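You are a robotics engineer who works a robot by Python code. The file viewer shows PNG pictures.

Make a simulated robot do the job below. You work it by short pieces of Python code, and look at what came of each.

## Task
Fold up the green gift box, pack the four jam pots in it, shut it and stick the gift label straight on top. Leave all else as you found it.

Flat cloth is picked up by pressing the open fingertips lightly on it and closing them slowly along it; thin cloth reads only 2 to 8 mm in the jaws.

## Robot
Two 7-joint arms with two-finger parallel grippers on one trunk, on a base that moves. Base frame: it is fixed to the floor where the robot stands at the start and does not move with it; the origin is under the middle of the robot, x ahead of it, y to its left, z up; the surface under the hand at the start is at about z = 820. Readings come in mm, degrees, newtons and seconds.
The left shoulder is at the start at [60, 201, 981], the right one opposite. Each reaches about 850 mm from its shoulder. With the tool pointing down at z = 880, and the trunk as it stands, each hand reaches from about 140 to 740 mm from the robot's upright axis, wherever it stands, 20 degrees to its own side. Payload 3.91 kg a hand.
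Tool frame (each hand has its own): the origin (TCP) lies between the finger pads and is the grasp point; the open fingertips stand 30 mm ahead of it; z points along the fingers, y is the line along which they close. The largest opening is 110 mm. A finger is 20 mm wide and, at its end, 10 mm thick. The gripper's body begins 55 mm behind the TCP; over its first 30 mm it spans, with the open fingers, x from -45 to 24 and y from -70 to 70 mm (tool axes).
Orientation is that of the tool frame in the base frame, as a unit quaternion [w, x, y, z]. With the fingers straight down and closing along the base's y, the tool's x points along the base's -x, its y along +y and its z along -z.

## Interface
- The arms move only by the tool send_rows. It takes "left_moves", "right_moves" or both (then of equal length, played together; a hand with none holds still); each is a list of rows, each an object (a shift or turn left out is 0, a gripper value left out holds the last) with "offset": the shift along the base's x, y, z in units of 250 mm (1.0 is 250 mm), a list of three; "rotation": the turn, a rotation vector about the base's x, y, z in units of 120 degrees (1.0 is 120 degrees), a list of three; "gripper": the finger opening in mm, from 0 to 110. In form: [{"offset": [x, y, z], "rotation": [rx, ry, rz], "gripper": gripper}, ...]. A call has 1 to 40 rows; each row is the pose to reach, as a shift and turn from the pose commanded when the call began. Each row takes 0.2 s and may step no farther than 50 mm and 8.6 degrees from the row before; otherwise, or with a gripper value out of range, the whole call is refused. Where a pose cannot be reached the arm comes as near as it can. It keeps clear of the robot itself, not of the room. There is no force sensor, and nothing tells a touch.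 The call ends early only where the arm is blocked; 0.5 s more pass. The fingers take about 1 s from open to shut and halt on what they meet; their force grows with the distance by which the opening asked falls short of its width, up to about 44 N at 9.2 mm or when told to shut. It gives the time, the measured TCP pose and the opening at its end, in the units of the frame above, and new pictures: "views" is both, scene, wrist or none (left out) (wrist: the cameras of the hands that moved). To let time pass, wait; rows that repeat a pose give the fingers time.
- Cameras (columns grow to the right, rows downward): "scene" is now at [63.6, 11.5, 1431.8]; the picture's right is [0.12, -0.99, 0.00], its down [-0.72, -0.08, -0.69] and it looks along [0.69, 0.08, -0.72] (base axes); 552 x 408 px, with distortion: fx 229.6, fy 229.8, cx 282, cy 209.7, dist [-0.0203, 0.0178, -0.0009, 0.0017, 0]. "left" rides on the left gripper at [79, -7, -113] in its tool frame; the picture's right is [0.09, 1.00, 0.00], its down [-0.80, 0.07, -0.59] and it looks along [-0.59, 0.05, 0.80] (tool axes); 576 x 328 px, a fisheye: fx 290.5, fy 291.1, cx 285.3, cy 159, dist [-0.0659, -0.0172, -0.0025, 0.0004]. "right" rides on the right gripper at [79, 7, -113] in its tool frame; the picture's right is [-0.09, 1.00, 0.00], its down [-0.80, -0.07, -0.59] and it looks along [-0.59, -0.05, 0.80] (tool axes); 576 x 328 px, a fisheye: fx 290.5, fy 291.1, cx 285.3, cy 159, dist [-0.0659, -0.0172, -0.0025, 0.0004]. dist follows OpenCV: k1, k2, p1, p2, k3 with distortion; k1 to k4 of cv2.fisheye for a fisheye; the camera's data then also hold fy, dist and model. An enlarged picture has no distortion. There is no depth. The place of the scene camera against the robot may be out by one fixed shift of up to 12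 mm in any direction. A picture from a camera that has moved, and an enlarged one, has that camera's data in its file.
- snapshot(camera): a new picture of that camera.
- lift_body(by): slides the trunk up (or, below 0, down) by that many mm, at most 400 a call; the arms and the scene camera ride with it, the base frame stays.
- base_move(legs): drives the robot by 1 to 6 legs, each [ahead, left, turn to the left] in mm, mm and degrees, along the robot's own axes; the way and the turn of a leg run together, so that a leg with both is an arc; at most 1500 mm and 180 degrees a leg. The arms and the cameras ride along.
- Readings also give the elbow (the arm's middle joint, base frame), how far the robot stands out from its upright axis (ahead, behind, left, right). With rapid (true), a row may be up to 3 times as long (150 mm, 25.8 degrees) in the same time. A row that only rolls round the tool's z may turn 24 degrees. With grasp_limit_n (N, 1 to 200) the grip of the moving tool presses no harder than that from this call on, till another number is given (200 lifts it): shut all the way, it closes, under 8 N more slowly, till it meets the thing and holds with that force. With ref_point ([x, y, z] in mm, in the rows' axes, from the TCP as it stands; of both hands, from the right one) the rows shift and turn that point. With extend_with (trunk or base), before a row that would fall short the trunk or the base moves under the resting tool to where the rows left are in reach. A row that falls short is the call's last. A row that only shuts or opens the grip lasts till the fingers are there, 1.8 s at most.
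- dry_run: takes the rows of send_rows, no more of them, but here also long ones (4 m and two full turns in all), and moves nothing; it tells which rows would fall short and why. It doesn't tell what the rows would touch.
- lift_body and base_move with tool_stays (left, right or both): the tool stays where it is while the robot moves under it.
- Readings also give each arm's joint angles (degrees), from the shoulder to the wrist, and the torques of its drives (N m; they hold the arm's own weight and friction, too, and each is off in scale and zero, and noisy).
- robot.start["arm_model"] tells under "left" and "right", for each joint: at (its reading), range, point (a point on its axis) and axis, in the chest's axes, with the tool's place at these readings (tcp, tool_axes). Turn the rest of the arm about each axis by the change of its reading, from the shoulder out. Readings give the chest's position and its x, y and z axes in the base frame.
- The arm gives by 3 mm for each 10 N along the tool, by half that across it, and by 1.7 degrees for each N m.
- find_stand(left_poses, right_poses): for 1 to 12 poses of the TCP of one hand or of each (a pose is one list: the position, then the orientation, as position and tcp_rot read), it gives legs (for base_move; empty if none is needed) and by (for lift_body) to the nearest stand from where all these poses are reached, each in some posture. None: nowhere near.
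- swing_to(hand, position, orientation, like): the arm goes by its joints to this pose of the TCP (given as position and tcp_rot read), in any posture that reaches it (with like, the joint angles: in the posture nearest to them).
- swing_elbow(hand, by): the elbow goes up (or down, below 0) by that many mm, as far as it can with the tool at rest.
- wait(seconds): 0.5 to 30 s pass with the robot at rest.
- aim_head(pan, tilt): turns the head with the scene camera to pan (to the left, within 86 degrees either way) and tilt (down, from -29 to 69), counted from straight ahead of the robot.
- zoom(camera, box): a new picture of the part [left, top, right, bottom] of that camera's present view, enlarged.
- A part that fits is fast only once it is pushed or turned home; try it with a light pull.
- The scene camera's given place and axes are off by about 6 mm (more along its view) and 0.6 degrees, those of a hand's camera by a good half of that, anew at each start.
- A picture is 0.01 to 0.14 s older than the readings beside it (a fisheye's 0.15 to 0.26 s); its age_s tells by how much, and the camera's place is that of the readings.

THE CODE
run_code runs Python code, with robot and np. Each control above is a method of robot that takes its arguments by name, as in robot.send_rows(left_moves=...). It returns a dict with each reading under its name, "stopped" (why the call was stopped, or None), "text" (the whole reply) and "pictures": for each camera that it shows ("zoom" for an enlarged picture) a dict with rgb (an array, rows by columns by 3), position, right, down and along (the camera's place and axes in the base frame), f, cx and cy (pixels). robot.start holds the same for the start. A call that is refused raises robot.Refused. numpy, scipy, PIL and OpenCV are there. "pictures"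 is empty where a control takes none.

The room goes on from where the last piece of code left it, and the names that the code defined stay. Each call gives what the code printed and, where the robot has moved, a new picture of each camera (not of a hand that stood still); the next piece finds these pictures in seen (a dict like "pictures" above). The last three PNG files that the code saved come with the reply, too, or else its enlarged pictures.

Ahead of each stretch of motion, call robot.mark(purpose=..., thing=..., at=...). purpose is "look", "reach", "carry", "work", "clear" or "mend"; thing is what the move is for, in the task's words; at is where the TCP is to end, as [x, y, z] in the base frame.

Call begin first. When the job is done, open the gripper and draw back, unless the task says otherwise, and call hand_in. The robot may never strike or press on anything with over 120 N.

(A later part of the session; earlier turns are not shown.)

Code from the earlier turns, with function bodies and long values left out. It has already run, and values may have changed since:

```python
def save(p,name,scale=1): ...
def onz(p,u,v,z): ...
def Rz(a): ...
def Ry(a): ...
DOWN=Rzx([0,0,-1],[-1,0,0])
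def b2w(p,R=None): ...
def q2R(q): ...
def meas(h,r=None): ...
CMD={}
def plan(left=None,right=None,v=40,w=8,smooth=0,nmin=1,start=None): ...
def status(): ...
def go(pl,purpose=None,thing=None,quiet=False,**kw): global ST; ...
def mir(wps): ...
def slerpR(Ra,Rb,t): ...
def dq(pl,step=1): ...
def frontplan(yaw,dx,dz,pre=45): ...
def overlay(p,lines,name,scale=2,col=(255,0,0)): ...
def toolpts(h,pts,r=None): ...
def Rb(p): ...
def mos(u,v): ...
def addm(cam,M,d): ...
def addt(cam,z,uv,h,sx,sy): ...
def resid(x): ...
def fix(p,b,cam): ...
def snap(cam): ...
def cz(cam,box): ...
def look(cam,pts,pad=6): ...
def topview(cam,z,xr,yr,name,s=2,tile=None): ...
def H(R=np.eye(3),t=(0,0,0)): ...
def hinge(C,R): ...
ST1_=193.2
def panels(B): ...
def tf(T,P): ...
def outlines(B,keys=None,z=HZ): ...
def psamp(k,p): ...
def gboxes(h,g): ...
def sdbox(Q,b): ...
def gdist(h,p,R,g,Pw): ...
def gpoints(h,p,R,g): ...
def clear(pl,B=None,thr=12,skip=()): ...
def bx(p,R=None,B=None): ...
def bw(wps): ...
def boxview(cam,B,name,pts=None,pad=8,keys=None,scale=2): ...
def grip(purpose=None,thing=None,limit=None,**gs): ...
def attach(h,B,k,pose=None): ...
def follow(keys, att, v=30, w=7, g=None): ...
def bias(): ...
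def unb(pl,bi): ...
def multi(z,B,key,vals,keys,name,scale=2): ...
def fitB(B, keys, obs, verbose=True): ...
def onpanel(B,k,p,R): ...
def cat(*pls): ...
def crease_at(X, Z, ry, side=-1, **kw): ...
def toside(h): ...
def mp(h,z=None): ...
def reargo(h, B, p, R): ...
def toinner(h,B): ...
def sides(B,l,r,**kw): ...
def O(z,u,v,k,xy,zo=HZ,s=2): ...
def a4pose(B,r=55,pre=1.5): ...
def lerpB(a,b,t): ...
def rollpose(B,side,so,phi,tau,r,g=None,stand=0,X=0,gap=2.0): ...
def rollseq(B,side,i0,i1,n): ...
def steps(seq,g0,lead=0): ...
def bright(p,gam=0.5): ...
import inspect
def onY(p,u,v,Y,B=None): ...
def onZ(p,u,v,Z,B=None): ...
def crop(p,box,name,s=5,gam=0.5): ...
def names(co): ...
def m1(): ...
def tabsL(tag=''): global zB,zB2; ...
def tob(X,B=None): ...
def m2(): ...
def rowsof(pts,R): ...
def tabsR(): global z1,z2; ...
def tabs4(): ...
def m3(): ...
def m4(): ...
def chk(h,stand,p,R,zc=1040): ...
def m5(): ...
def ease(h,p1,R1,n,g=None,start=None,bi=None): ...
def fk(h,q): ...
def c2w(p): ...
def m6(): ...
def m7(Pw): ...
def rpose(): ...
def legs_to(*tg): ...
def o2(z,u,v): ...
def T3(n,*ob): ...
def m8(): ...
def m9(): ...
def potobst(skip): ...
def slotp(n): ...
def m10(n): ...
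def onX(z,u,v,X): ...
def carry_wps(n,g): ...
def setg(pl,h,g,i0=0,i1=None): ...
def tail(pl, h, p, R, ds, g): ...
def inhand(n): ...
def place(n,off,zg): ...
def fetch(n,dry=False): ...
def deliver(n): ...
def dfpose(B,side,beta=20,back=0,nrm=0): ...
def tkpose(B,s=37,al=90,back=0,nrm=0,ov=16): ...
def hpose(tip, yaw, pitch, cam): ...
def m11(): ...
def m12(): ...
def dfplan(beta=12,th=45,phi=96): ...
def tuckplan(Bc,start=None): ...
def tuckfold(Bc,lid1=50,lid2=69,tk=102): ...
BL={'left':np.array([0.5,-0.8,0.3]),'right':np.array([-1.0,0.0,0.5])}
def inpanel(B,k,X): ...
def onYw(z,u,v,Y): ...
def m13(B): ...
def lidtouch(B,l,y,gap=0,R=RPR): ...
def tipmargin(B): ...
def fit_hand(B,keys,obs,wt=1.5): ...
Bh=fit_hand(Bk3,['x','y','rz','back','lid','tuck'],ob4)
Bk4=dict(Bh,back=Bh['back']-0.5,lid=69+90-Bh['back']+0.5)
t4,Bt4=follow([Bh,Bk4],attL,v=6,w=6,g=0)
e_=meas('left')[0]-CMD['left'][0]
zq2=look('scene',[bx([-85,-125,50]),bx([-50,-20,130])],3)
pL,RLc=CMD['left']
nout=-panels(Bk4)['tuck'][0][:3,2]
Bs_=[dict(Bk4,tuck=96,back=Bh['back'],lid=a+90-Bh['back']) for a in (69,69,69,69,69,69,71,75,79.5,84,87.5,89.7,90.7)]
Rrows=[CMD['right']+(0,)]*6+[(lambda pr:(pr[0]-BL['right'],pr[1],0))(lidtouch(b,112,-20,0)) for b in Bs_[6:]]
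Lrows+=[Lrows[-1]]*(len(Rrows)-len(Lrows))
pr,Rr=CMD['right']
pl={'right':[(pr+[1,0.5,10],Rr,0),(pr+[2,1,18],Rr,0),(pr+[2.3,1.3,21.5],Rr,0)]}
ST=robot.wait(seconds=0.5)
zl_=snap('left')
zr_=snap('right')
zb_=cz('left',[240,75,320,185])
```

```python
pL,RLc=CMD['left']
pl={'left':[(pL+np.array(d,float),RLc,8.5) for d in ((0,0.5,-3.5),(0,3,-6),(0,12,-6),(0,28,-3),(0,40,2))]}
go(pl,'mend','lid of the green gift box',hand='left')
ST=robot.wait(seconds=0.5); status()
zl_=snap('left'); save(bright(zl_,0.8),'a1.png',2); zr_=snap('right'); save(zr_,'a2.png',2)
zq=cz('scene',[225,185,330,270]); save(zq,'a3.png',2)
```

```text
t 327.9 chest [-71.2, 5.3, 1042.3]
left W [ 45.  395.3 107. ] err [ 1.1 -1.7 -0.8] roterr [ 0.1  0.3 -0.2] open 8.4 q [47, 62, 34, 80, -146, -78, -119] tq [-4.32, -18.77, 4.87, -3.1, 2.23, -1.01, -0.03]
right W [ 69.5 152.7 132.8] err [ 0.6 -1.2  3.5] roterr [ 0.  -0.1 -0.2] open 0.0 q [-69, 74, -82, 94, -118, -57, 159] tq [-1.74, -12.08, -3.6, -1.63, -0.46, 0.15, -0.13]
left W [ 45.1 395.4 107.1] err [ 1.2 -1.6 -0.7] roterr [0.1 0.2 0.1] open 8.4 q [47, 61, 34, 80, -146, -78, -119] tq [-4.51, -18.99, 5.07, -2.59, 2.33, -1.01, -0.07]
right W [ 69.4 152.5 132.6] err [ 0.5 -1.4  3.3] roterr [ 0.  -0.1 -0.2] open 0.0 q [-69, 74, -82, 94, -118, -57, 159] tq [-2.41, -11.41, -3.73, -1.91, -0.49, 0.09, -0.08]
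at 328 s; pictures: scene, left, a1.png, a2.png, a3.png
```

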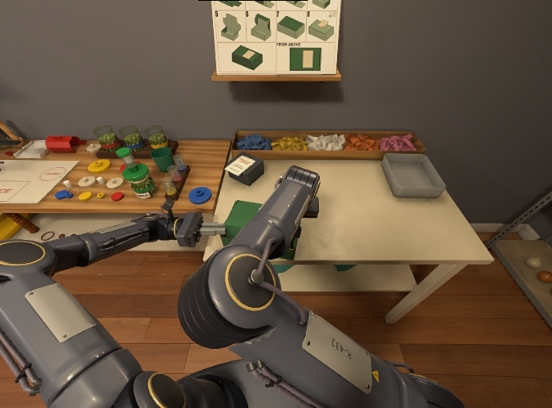

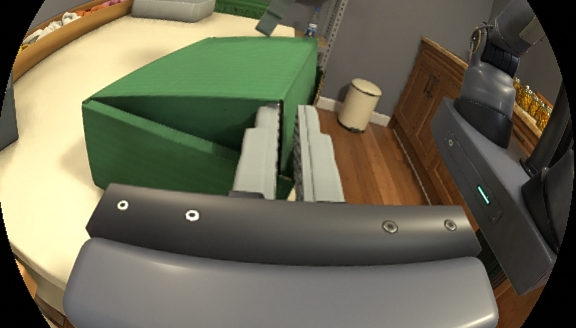

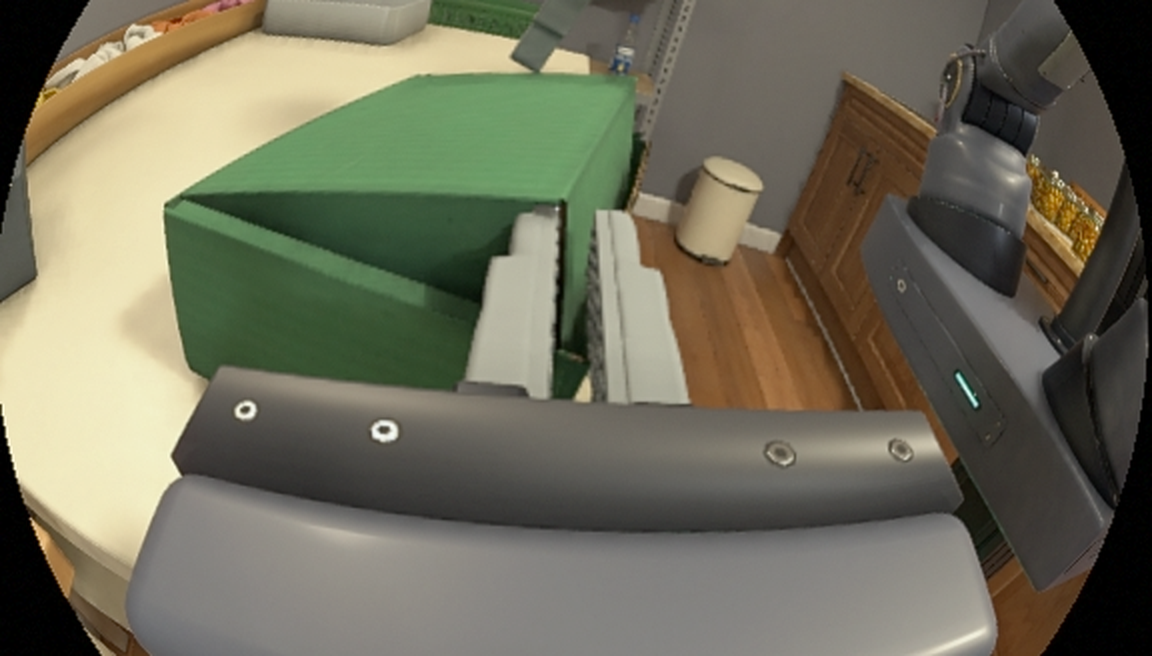

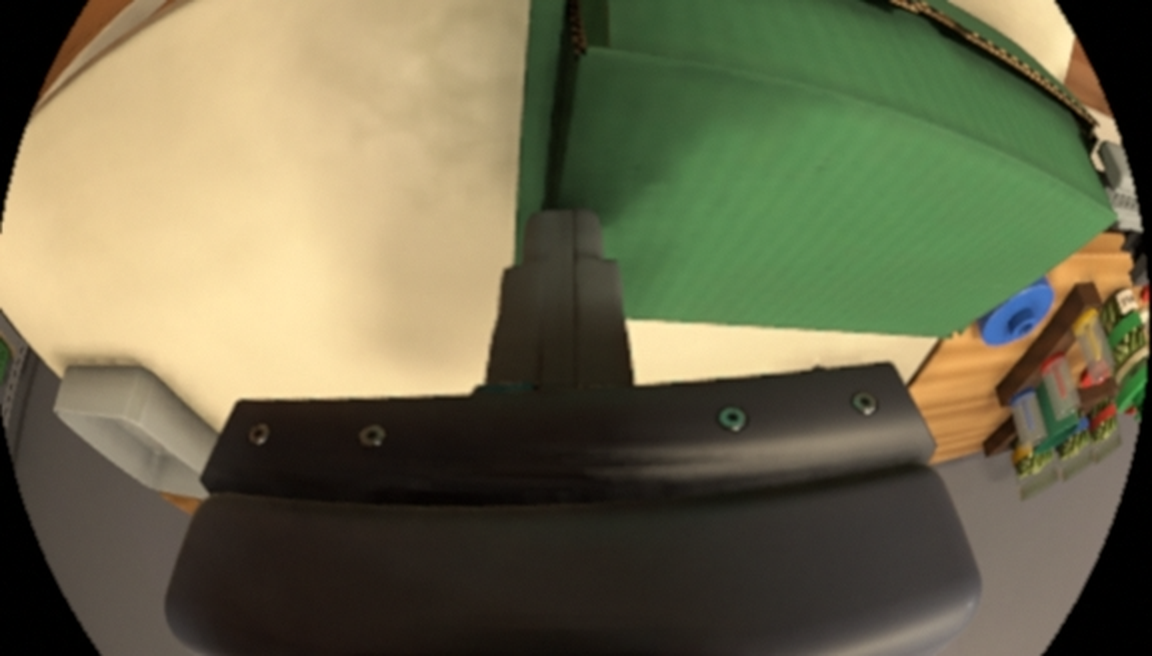

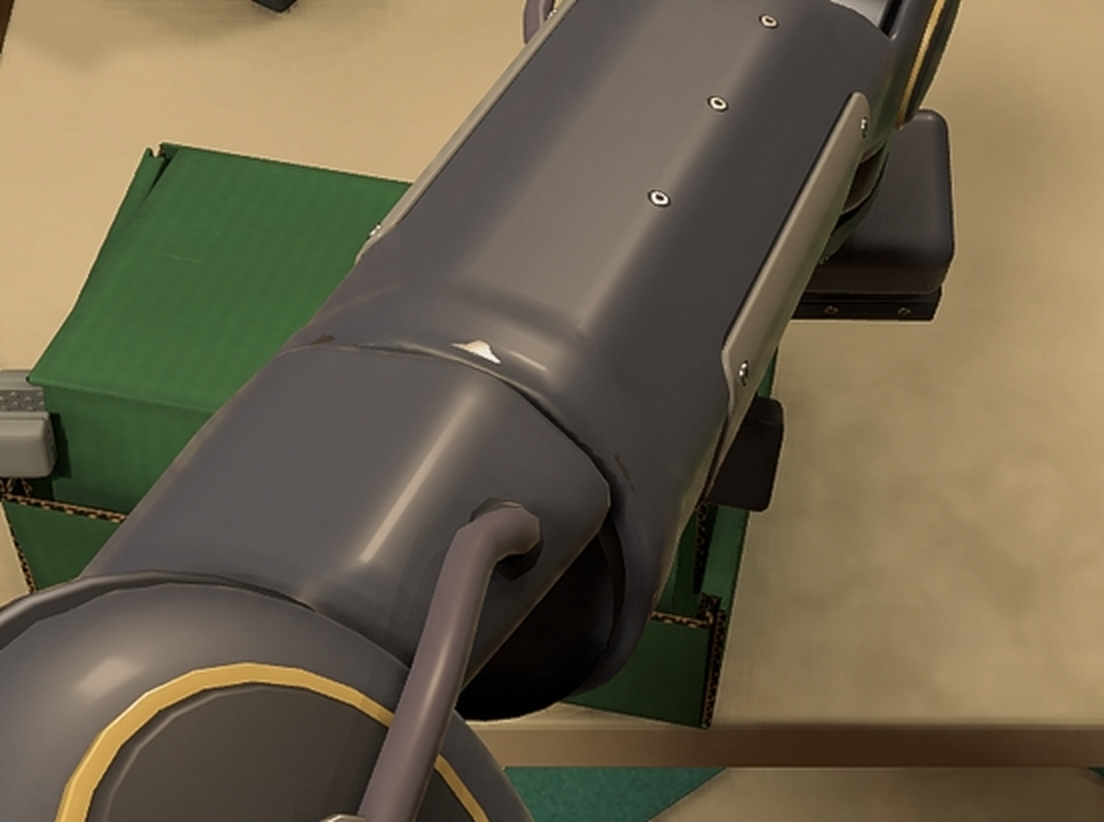

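```python
ob5=[O(zq,150,150,'soL',(76.3,ST1_),1.25),O(zq,28,382,'lid',(292.9,107.5),1.25),O(zq,706,619,'front',(-148.4,-114.9)),O(zq,704,726,'front',(-73.8,-114.9),0),O(zq,724,610,'soR',(-76.3,-ST1_),0),O(zq,10,496,'soL',(-76.3,ST1_),2.5),
     O(zl_,167,208,'soL',(76.3,ST1_),1.25),O(zl_,189,367,'base',(76.3,118.5),0.5),O(zl_,568,199,'lid',(292.9,107.5),1.25),O(zl_,635,78,'lid',(292.9,-107.5),1.25),O(zr_,583,45,'lid',(292.9,-107.5),1.25),O(zr_,1116,217,'lid',(292.9,107.5),1.25)]
Bm=fitB(dict(Bk4,x=100,y=250,rz=-10,lid=78,tuck=95),['x','y','rz','back','lid','z'],ob5)
overlay(zq,outlines(Bm),'a1.png',2)
zb_=cz('left',[240,75,320,185]); save(bright(zb_,0.7),'a2.png',2)
zc=cz('scene',[212,215,242,245]); save(bright(zc,0.7),'a3.png',2)
p_,R_=meas('left')
for n,v in (('inner pad top',[10,-4.2,30]),('inner pad bottom',[-10,-4.2,30]),('inner back top',[10,-14.2,30]),('outer pad top',[10,4.2,30])):
    print(n,np.round(inpanel(Bm,'lid',p_+R_@np.array(v))-[148.4,0,2.5],1))
print('corners',[np.round(bx([a,b,0],None,Bm)[:2]).tolist() for a in (-76,76) for b in (-120,120)])
p_,R_=meas('right'); print('right tip in lid',np.round(inpanel(Bm,'lid',p_+30*R_[:,2])-[148.4,0,0],1))
```

```text
{'x': 89.8, 'y': 258.0, 'rz': -10.8, 'back': 85.2, 'lid': 80.0, 'z': 5.1} res [1.6 0.6 1.7 0.3 0.5 3.2 0.7 1.5 3.8 3.3 3.  1.6]
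inner pad top [142.3  98.3   0.1]
inner pad bottom [140.5  97.9  20. ]
inner back top [132.5 100.4  -0.8]
outer pad top [150.5  96.6   0.8]
corners [[-7.0, 154.0], [38.0, 390.0], [142.0, 126.0], [187.0, 362.0]]
right tip in lid [  74.7 -105.7   -3.1]
at 328 s; pictures: a1.png, a2.png, a3.png
```

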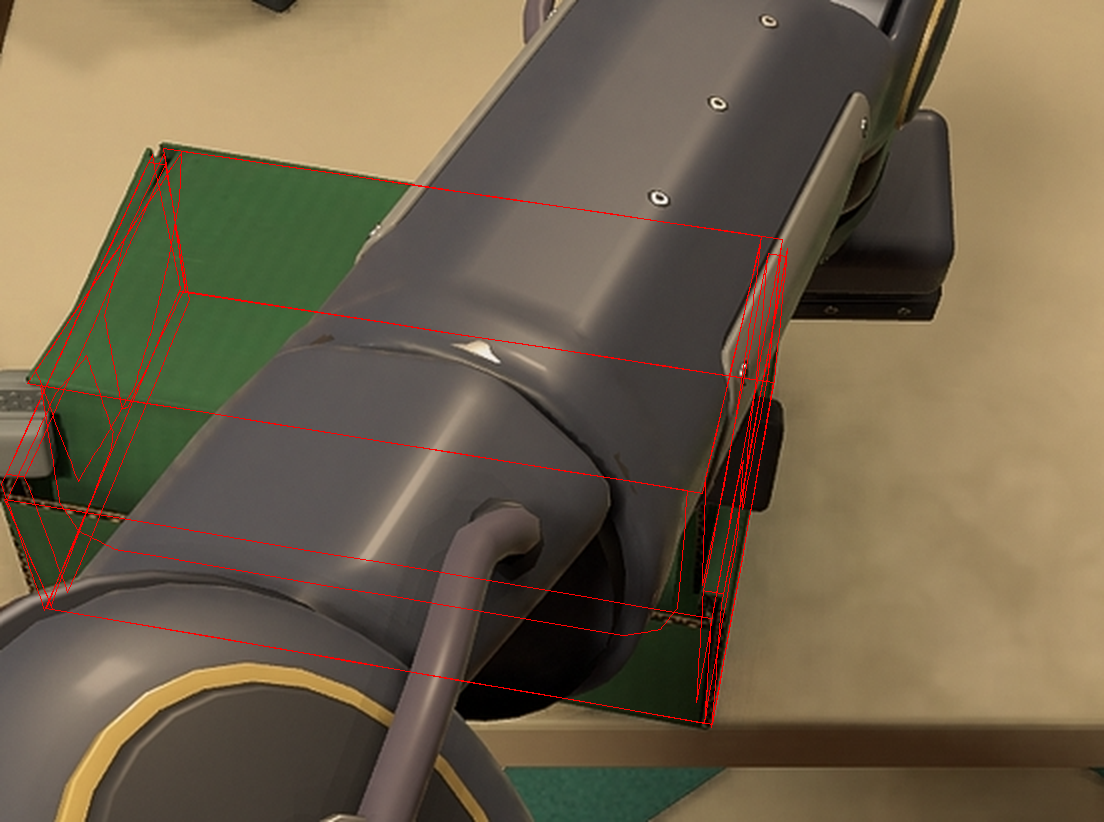

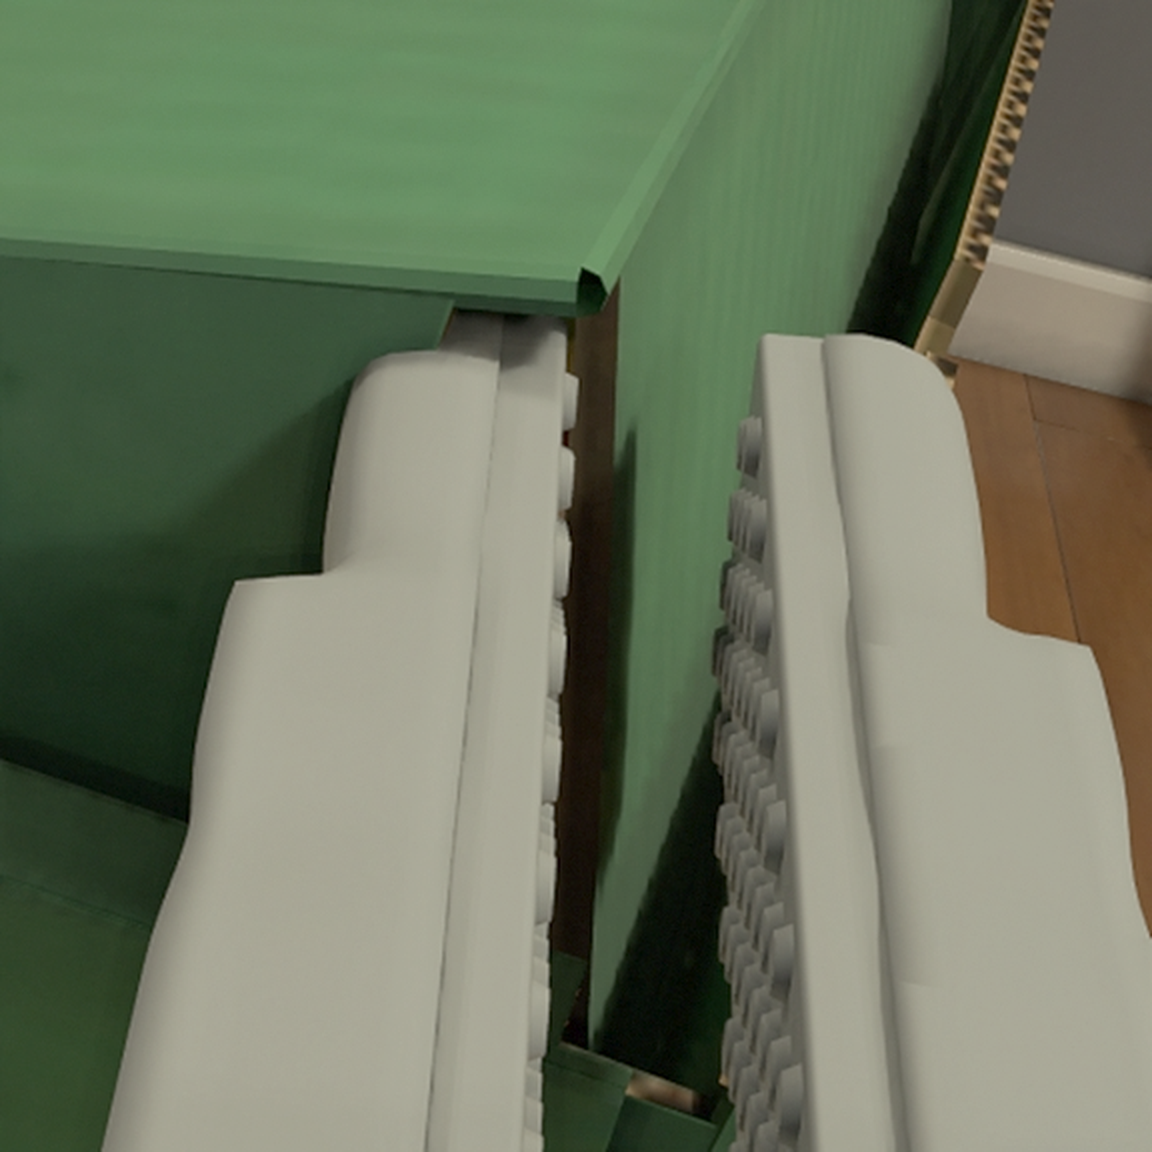

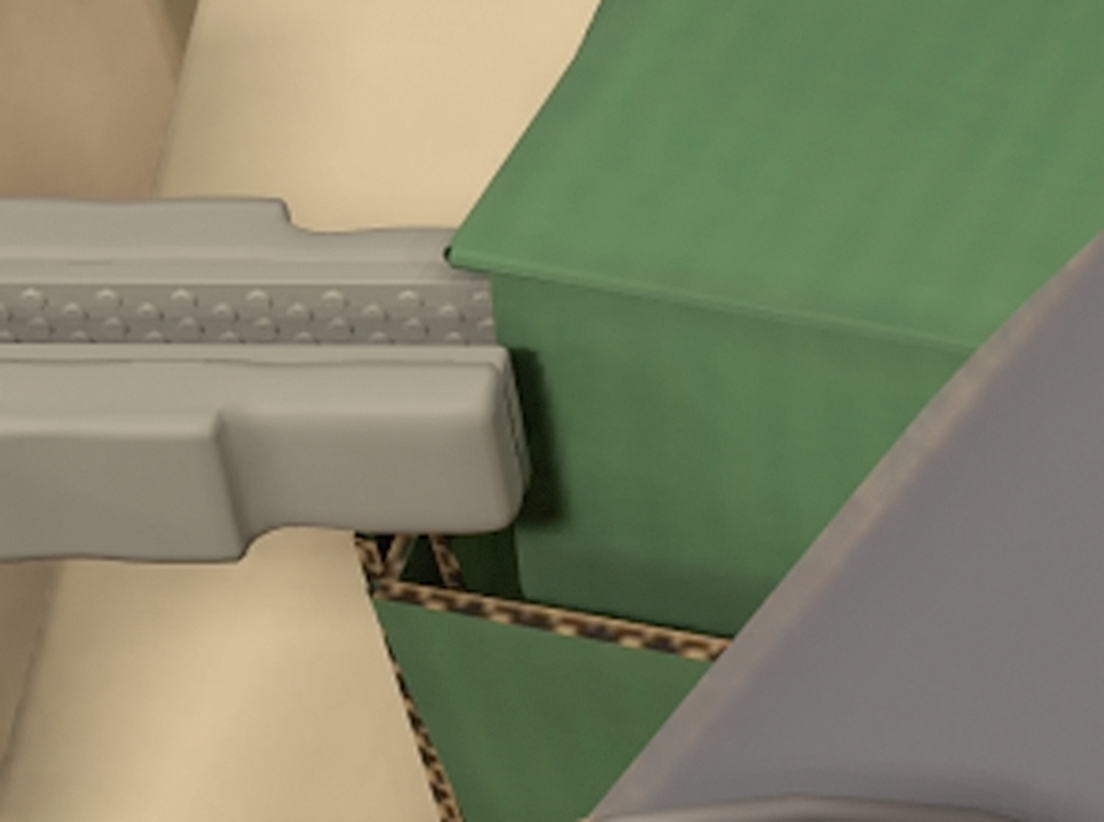

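```python
src=inspect.getsource(panels).replace("Rz(g('rz'))@Ry(g('ry'))","Rz(g('rz'))@Ry(g('ry'))@Rx(g('rx'))"); exec(src,globals())
ob5b=ob5+[O(zc,448,254,'lid',(292.9,107.5),1.25),O(zc,376,585,'front',(-148.4,114.9))]
Bm=fitB(dict(Bm,rx=0,ry=0,z=0),['x','y','z','rx','ry','rz','back','lid','front'],ob5b)
overlay(zq,outlines(Bm),'a1.png',2); overlay(zl_,outlines(Bm),'a2.png',2); overlay(zr_,outlines(Bm),'a3.png',2)
T0_=panels(Bm)['base'][0]; print('base corners',[np.round(tf(T0_,[a,b,0]),1).tolist() for a in (-74,74) for b in (-118,118)])
p_,R_=meas('left')
for n,v in (('inner pad top',[10,-4.2,30]),('inner pad bottom',[-10,-4.2,30]),('inner back top',[10,-14.2,30])):
    print(n,np.round(inpanel(Bm,'lid',p_+R_@np.array(v))-[148.4,0,2.5],1))
p_,R_=meas('right'); print('right tip in lid',np.round(inpanel(Bm,'lid',p_+30*R_[:,2])-[148.4,0,0],1))
```

```text
{'x': 91.4, 'y': 259.5, 'z': 3.5, 'rx': 1.1, 'ry': -0.7, 'rz': -10.4, 'back': 85.3, 'lid': 79.1, 'front': 86.5} res [0.2 0.2 2.  1.2 1.5 2.7 0.4 0.8 1.9 1.  2.6 1.8 0.9 1.4]
base corners [[-2.7, 156.9, 0.4], [39.9, 388.9, 4.9], [142.8, 130.1, 2.2], [185.4, 362.2, 6.7]]
inner pad top [141.5  99.1   1.4]
inner pad bottom [139.7  98.3  21.3]
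inner back top [131.7 101.    0.6]
right tip in lid [  76.3 -105.6   -5.3]
at 328 s; pictures: a1.png, a2.png, a3.png
```

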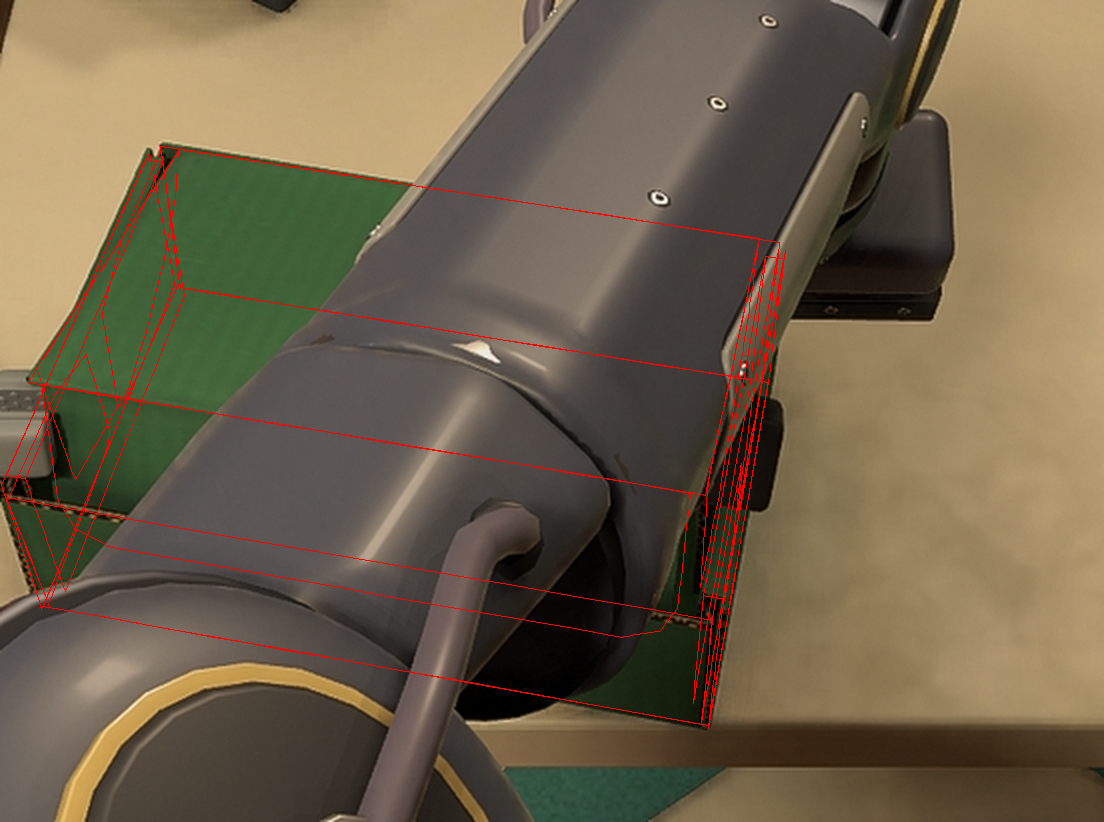

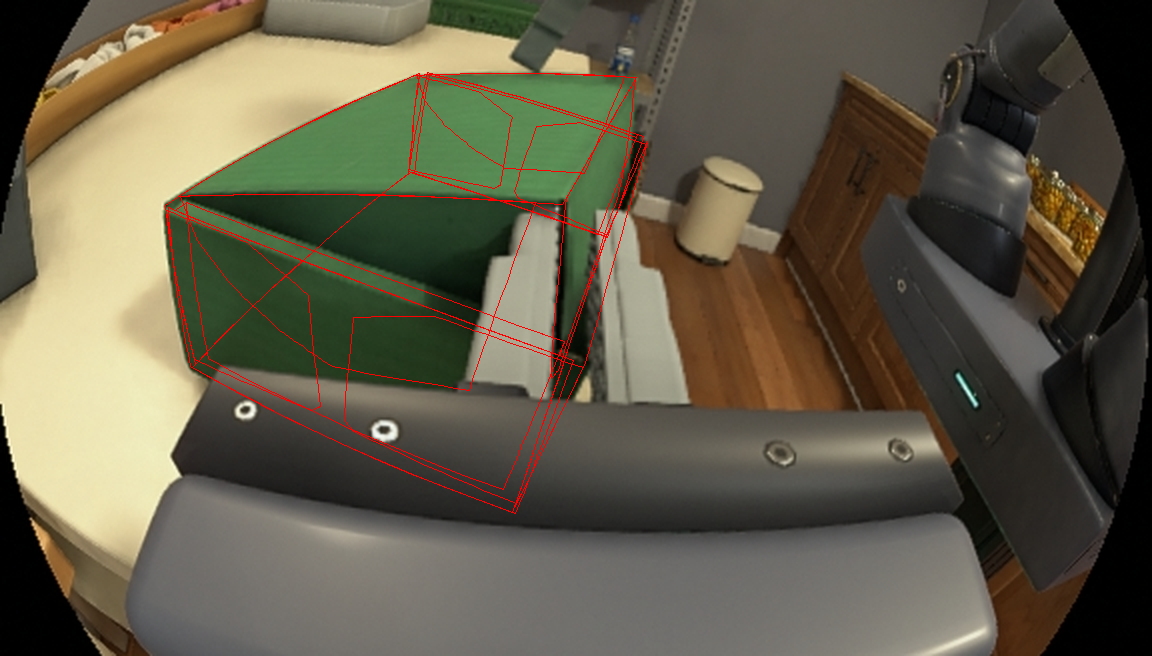

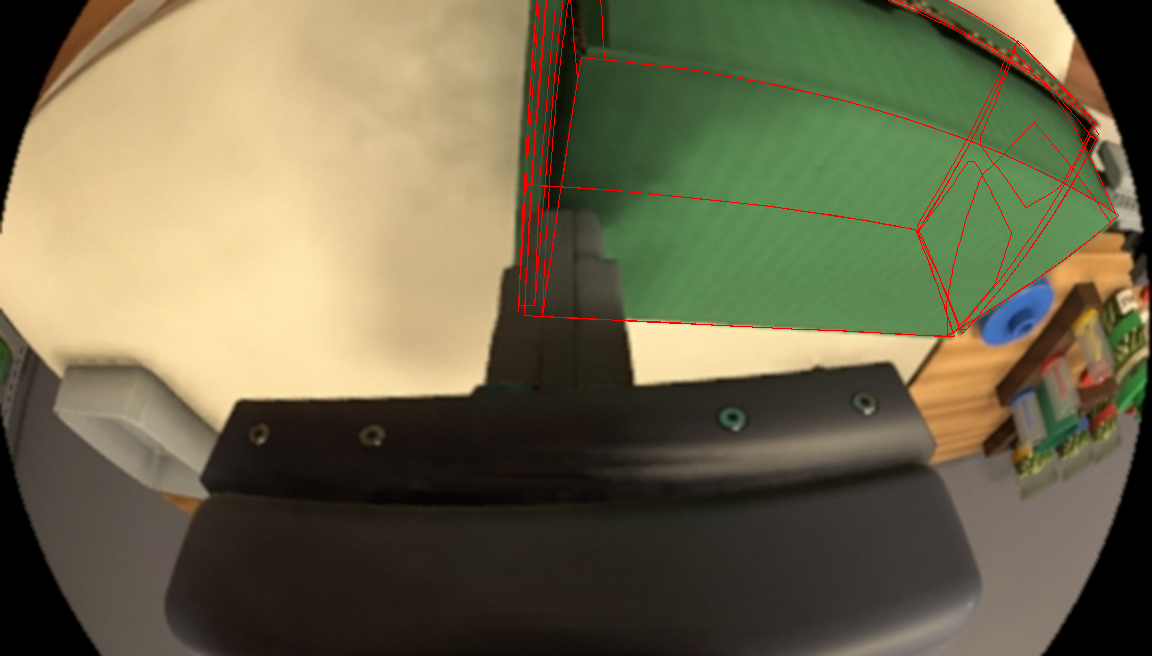

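```python
Bn=dict(Bm,z=0,rx=0,ry=0)
notch=tf(panels(Bm)['front'][0],[-148.4,0,1.25]); print(np.round(notch,1))
RN=Rz(-10.4)@Ry(-10)@DOWN
BL['right']=np.array([0.0,-1.2,0.0])
def tipto(t,R): return np.array(t,float)-30*R[:,2]
pN=tipto([notch[0]-2.5,notch[1]+0.5,77+12],RN)
pr,Rr=CMD['right']
pl=plan(right=[(pr+[-8,0,22],Rr,0),(pN+[0,-25,32],RN,0),(pN-BL['right'],RN,0)],smooth=10,v=26)
pL,RLc=CMD['left']; n_=len(pl['right'])
pl['left']=[(pL+[0,0,-5.5*min(1,(i+1)/3)],RLc,8.5) for i in range(n_)]
r_=dq(pl); print(r_,n_); clear({'right':pl['right']},Bn,thr=12)
```

```text
[ 13.1 272.4  78.3]
7 rows: right r5..7 joint 7 at its end (1 is at the shoulder); short by 8.0 mm and 1.0 degrees 7
clear(7 rows): right-f+-lid 4.5@3; right-f--lid 4.4@3; right-f+-tuck 4.5@3; right-f--tuck 4.4@3
at 328 s; pictures: scene
```

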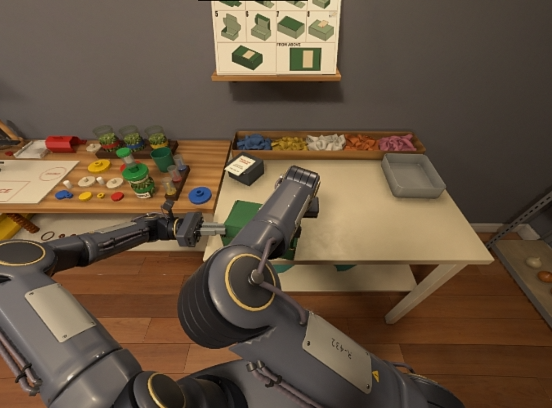

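```python
def notchplan(yaw,tilt):
    RN=Rz(yaw)@Ry(-tilt)@DOWN
    pN=tipto([notch[0]-2,notch[1]+0.5,77+12],RN)
    pl=plan(right=[(pr+[-10,0,24],Rr,0),(pN+[0,-45,40],RN,0),(pN-BL['right'],RN,0)],smooth=10,v=27)
    n_=len(pl['right']); pl['left']=[(pL+[0,0,-5.5*min(1,(i+1)/3)],RLc,8.5) for i in range(n_)]
    ex_=dict(right=pl['right']+[(pN+[0,0,-28],RN,0)])
    return pl,RN,pN,dq(ex_)
for yw,tl in ((-5,15),(0,15),(0,18),(4,15)):
    pl,RN,pN,r_=notchplan(yw,tl); print(yw,tl,r_)
clear({'right':pl['right']},Bn,thr=12)
```

```text
-5 15 8 rows: right r6..8 the arm would meet the other arm; short by 15.0 mm and 0.0 degrees
0 15 OK
0 18 OK
4 15 OK
clear(7 rows): right-f+-lid 9.1@4; right-f--lid 7.3@5; right-f+-tuck 7.2@6; right-f--tuck 4.8@6; right-f--front 11.7@6
at 328 s; pictures: scene
```

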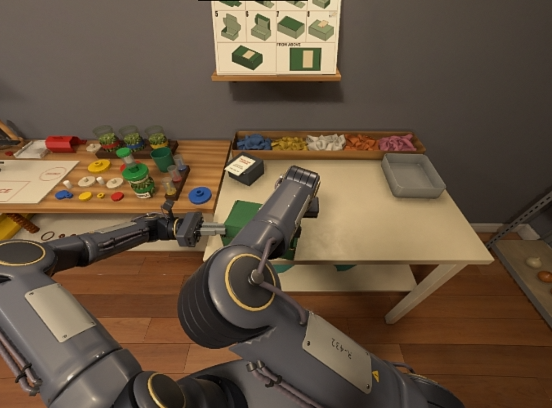

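```python
pl,RN,pN,r_=notchplan(1,15); print(r_)
go(pl,'mend','green gift box',hand='right')
ST=robot.wait(seconds=0.5); status()
zr_=snap('right'); overlay(zr_,outlines(Bn),'a1.png',2)
zc=cz('right',[230,55,340,150]); save(bright(zc,0.7),'a2.png',2)
zl_=snap('left'); overlay(zl_,outlines(Bn),'a3.png',2)
```

```text
OK
t 330.2 chest [-70.6, 5.6, 1038.9]
left W [ 43.5 397.6 103.1] err [-0.5  0.5  0.8] roterr [-0.4 -0.1  0.1] open 8.3 q [47, 62, 34, 80, -146, -78, -119] tq [-6.46, -15.35, 3.62, -0.92, 0.23, -0.39, 0.03]
right W [  2.8 274.  118.3] err [-0.6 -0.   0.3] roterr [-0.1  0.   0.1] open 0.0 q [-83, 87, -86, 92, -111, -68, 172] tq [-3.24, -15.34, -4.98, -2.57, 0.13, 0.31, -0.1]
left W [ 43.5 397.6 103. ] err [-0.5  0.5  0.7] roterr [-0.4 -0.  -0. ] open 8.3 q [47, 62, 34, 80, -146, -78, -119] tq [-6.48, -15.3, 3.58, -0.84, 0.28, -0.28, 0.02]
right W [  2.7 274.  117.9] err [-0.7 -0.  -0.1] roterr [0.  0.1 0. ] open 0.0 q [-83, 87, -86, 92, -111, -68, 172] tq [-3.34, -15.21, -5.41, -3.09, -0.05, 0.26, -0.02]
at 331 s; pictures: scene, right, left, a1.png, a2.png, a3.png
```

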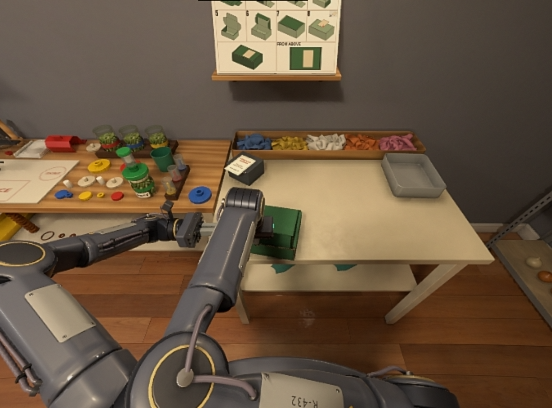

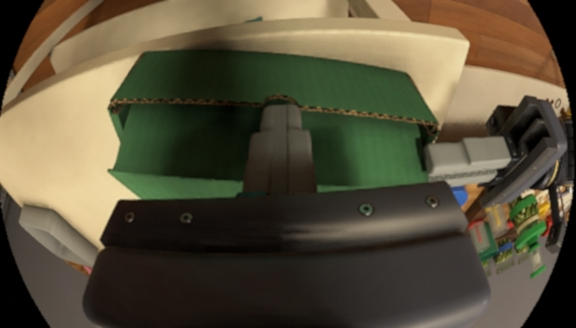

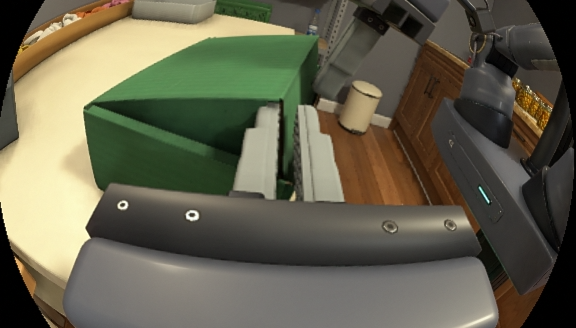

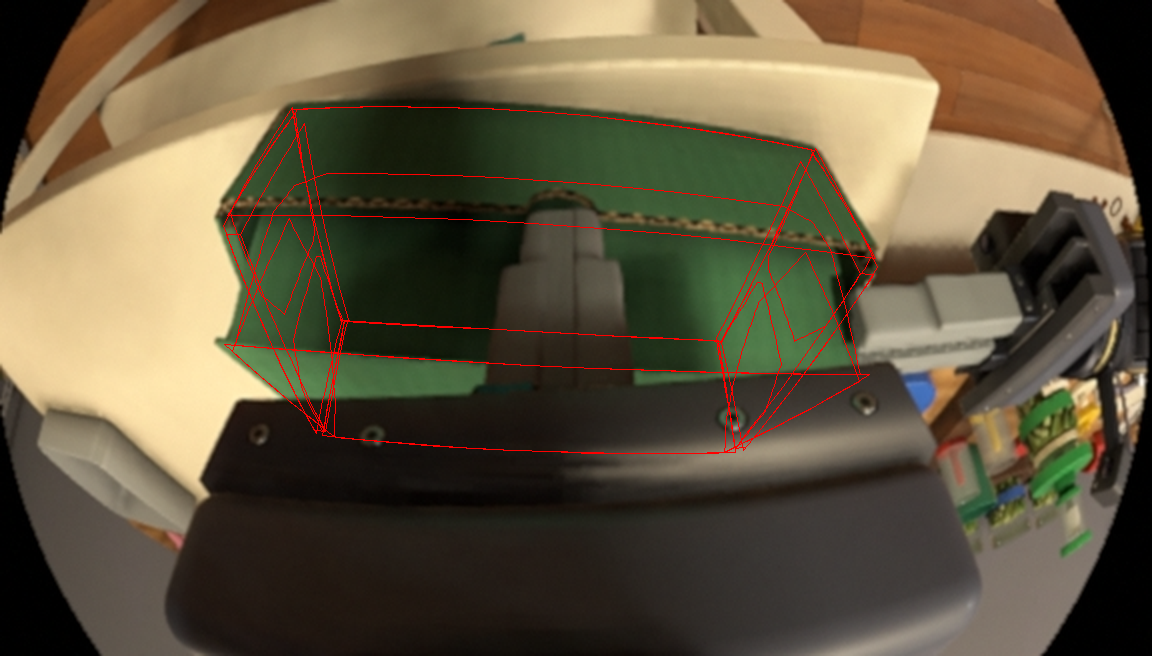

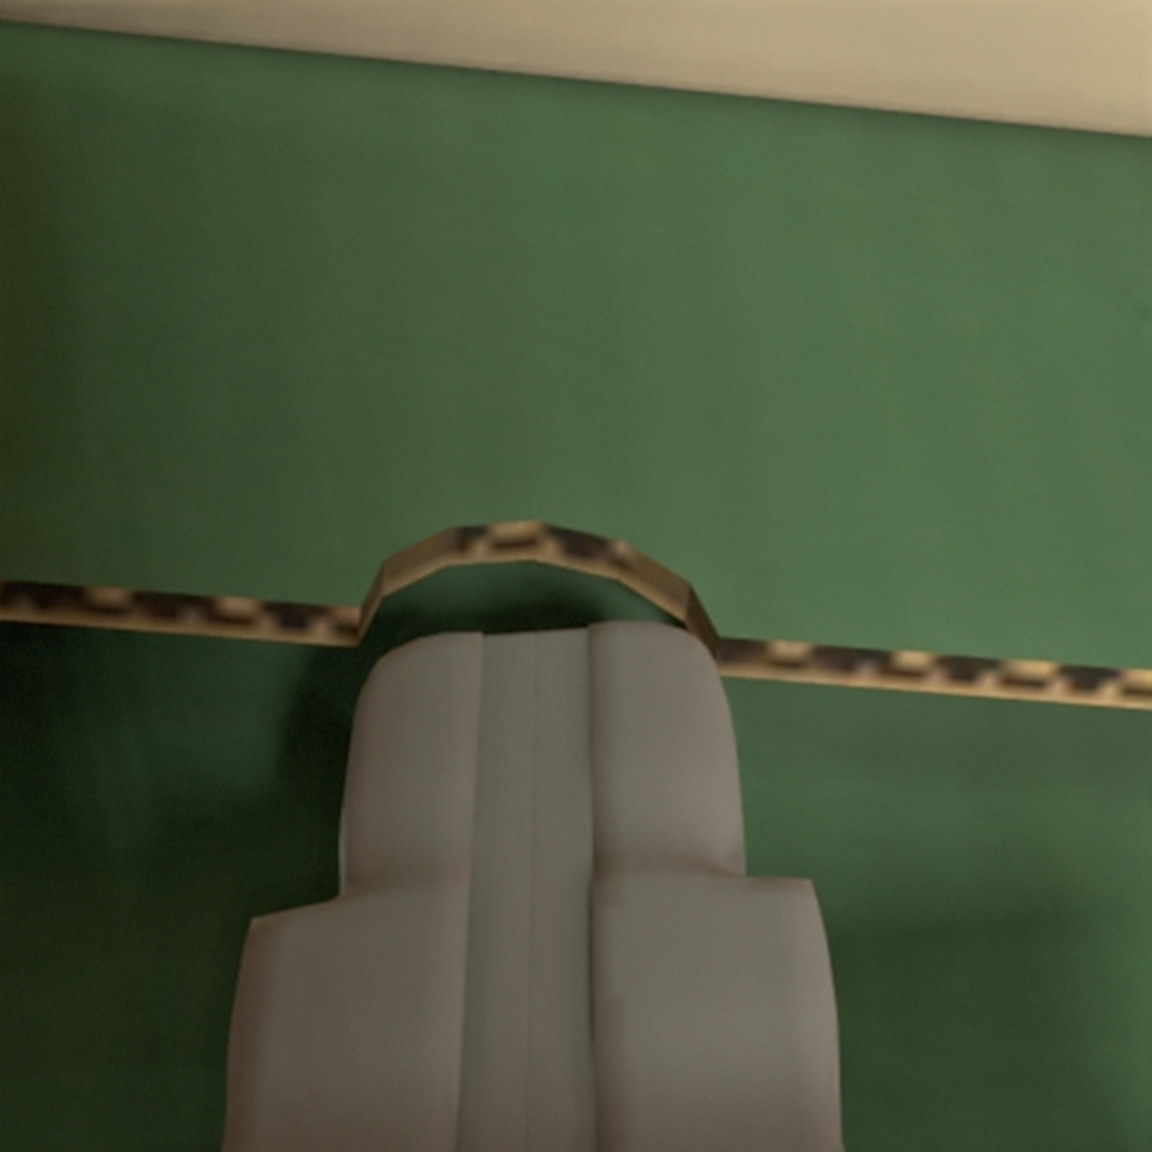

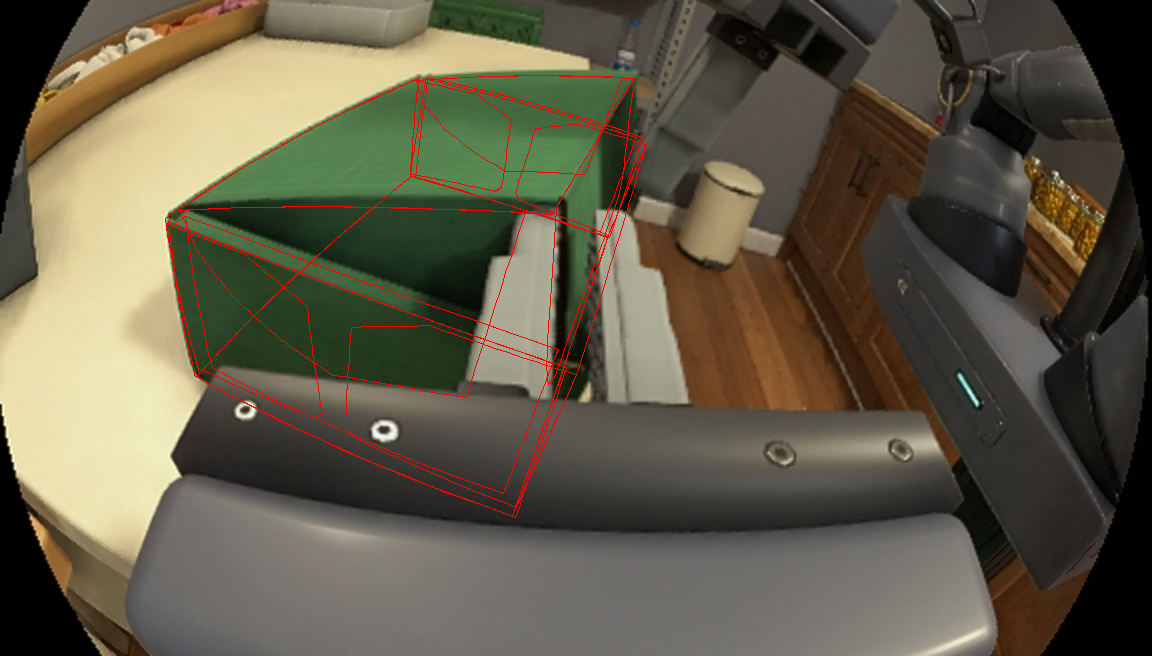

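```python
print('wall top',np.round(b2w(onz(zc,350/2,628/2,897)),1),np.round(b2w(onz(zc,725/2,655/2,897)),1),'tip',np.round(meas('right')[0]+30*meas('right')[1][:,2],1))
pr,Rr=CMD['right']
pl={'right':[(pr+[-0.5,0,-d],Rr,0) for d in (8,13,17,21,25)]}
r_=dq(pl); print(r_)
if r_=='OK':
    go(pl,'mend','green gift box',hand='right')
    print('tip',np.round(meas('right')[0]+30*meas('right')[1][:,2],1))
    zc=cz('right',[230,55,340,150]); save(bright(zc,0.7),'a2.png',1)
```

```text
wall top [  5.7 261.8  77. ] [  9.8 284.1  77. ] tip [ 10.4 274.1  88.9]
OK
t 331.9 chest [-70.2, 5.7, 1039.7]
left W [ 44.  397.7 102. ] err [ 0.1  0.6 -0.3] roterr [-0.2  0.1  0.1] open 8.4 q [47, 62, 34, 80, -146, -78, -119] tq [-7.68, -15.83, 4.63, -0.88, 1.13, -0.71, 0.07]
right W [  2.3 273.4  98.7] err [-0.5 -0.6  5.7] roterr [ 0.  -0.1 -0.1] open 0.0 q [-83, 88, -84, 93, -109, -66, 172] tq [-0.54, -11.04, -2.23, -1.87, 0.19, 0.21, -0.03]
tip [ 10.1 273.6  69.7]
at 332 s; pictures: scene, right, a2.png
```

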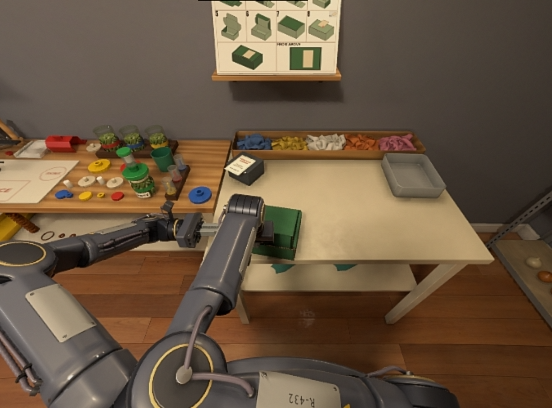

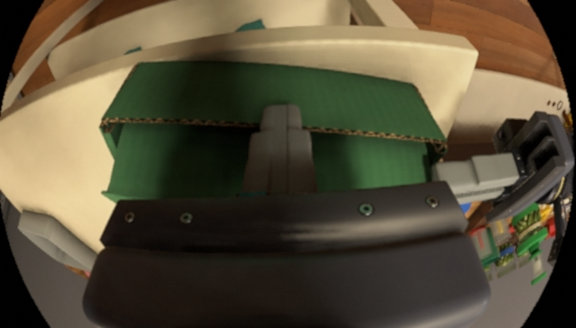

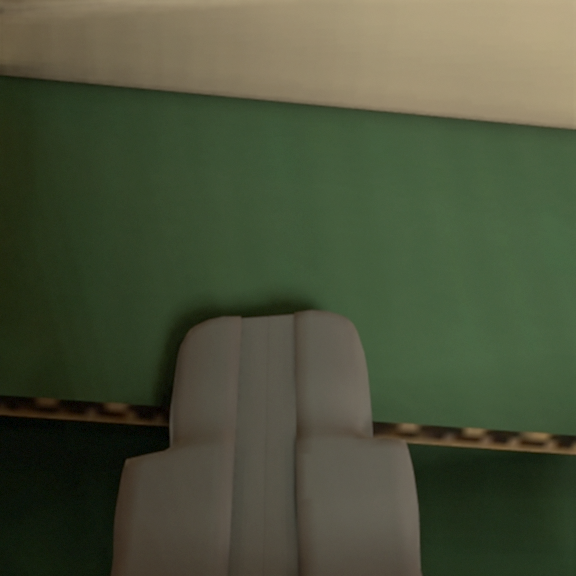

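```python
pL,RLc=CMD['left']; pr,Rr=CMD['right']; u_=np.array([0.1,0.995,0])
pl={'left':[(pL+u_*d,RLc,8.5) for d in (3,7,11,15,20)],'right':[(pr+[0,0,-3],Rr,0)]*5}
go(pl,'mend','green gift box',hand='left')
ST=robot.wait(seconds=0.5); status()
zl_=snap('left'); save(bright(zl_,0.8),'a1.png',2)
```

```text
t 333.5 chest [-71.4, 5.5, 1041.2]
left W [ 46.7 418.6 101.6] err [ 0.8  1.7 -0.7] roterr [-0.1  0.  -0.1] open 8.3 q [46, 61, 29, 77, -144, -83, -120] tq [-5.63, -16.95, 4.21, -1.65, 1.32, -0.51, -0.05]
right W [  3.9 277.3  97.4] err [1.  3.4 7.4] roterr [ 0.4 -0.6  0.3] open 0.0 q [-83, 88, -84, 93, -108, -65, 171] tq [1.46, -9.48, -1.16, 2.89, -1.62, -0.84, -0.04]
left W [ 45.9 417.3 103.3] err [-0.1  0.4  1. ] roterr [-0.1  0.1  0. ] open 8.3 q [46, 61, 30, 77, -144, -82, -120] tq [-5.93, -17.37, 3.92, -1.59, 1.25, -0.51, -0.02]
right W [  3.9 277.1  97.3] err [1.  3.2 7.3] roterr [ 0.8 -0.6  0.5] open 0.0 q [-83, 88, -84, 93, -108, -65, 171] tq [2.18, -9.27, -1.14, 3.1, -1.92, -0.83, -0.07]
at 334 s; pictures: scene, right, left, a1.png
```

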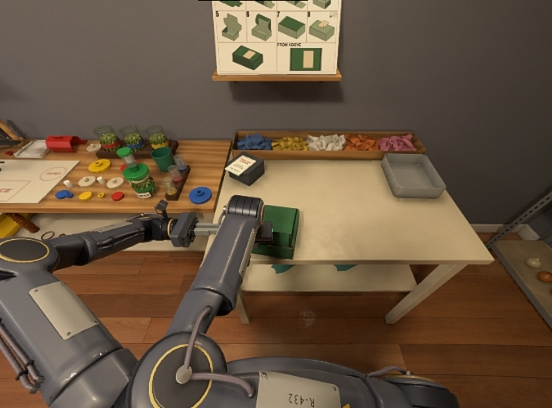

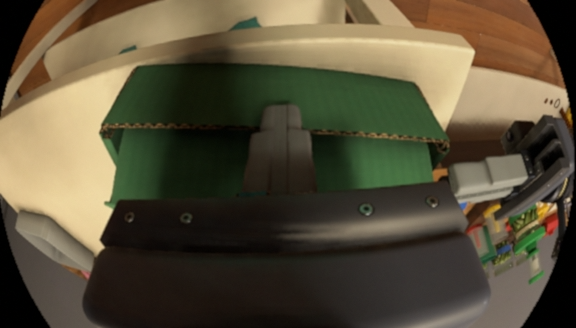

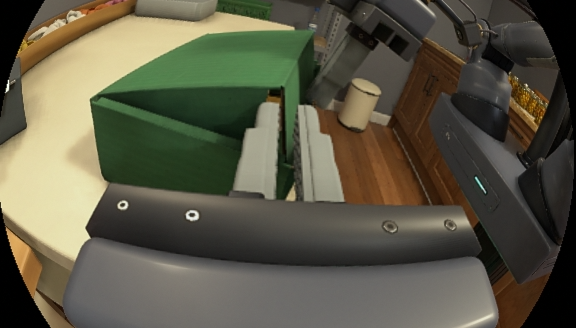

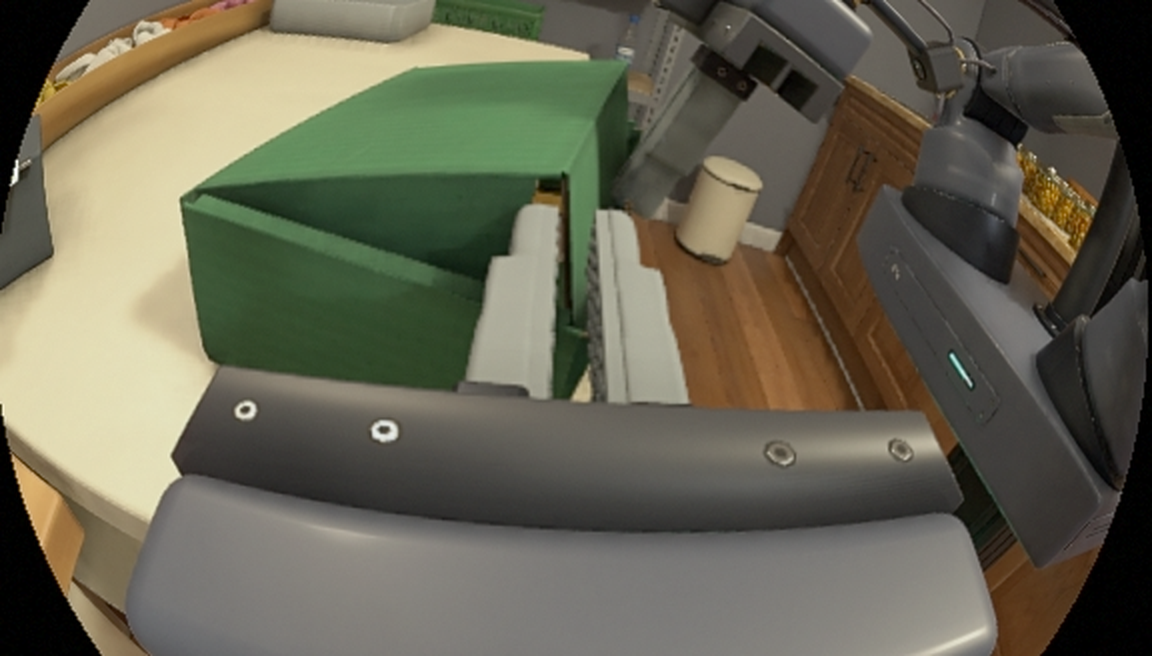

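```python
zr_=snap('right'); zq=cz('scene',[240,195,312,268]); save(zq,'a3.png',2)
ob6=[O(zl_,183,201,'soL',(76.3,ST1_),1.25),O(zl_,208,358,'base',(76.3,118.5),0.5),O(zl_,567,172,'lid',(292.9,107.5),1.25),O(zl_,628,62,'lid',(292.9,-107.5),1.25),
     O(zr_,276,131,'front',(-73.8,-117),0),O(zr_,832,166,'front',(-73.8,117),0),O(zr_,208,258,'front',(-148.4,-114.9),1.25),O(zr_,888,283,'front',(-148.4,114.9),1.25)]
Bn=fitB(dict(Bn,z=0,rx=0,ry=0),['x','y','rz','back','lid','front'],ob6)
overlay(zl_,outlines(Bn),'a1.png',2); overlay(zr_,outlines(Bn),'a2.png',2); overlay(zq,outlines(Bn),'a3.png',2)
```

```text
{'x': 92.2, 'y': 266.0, 'rz': -9.3, 'back': 84.6, 'lid': 77.7, 'front': 85.8} res [2.1 1.4 1.1 1.1 0.9 2.3 0.7 2.9]
at 334 s; pictures: a1.png, a2.png, a3.png
```

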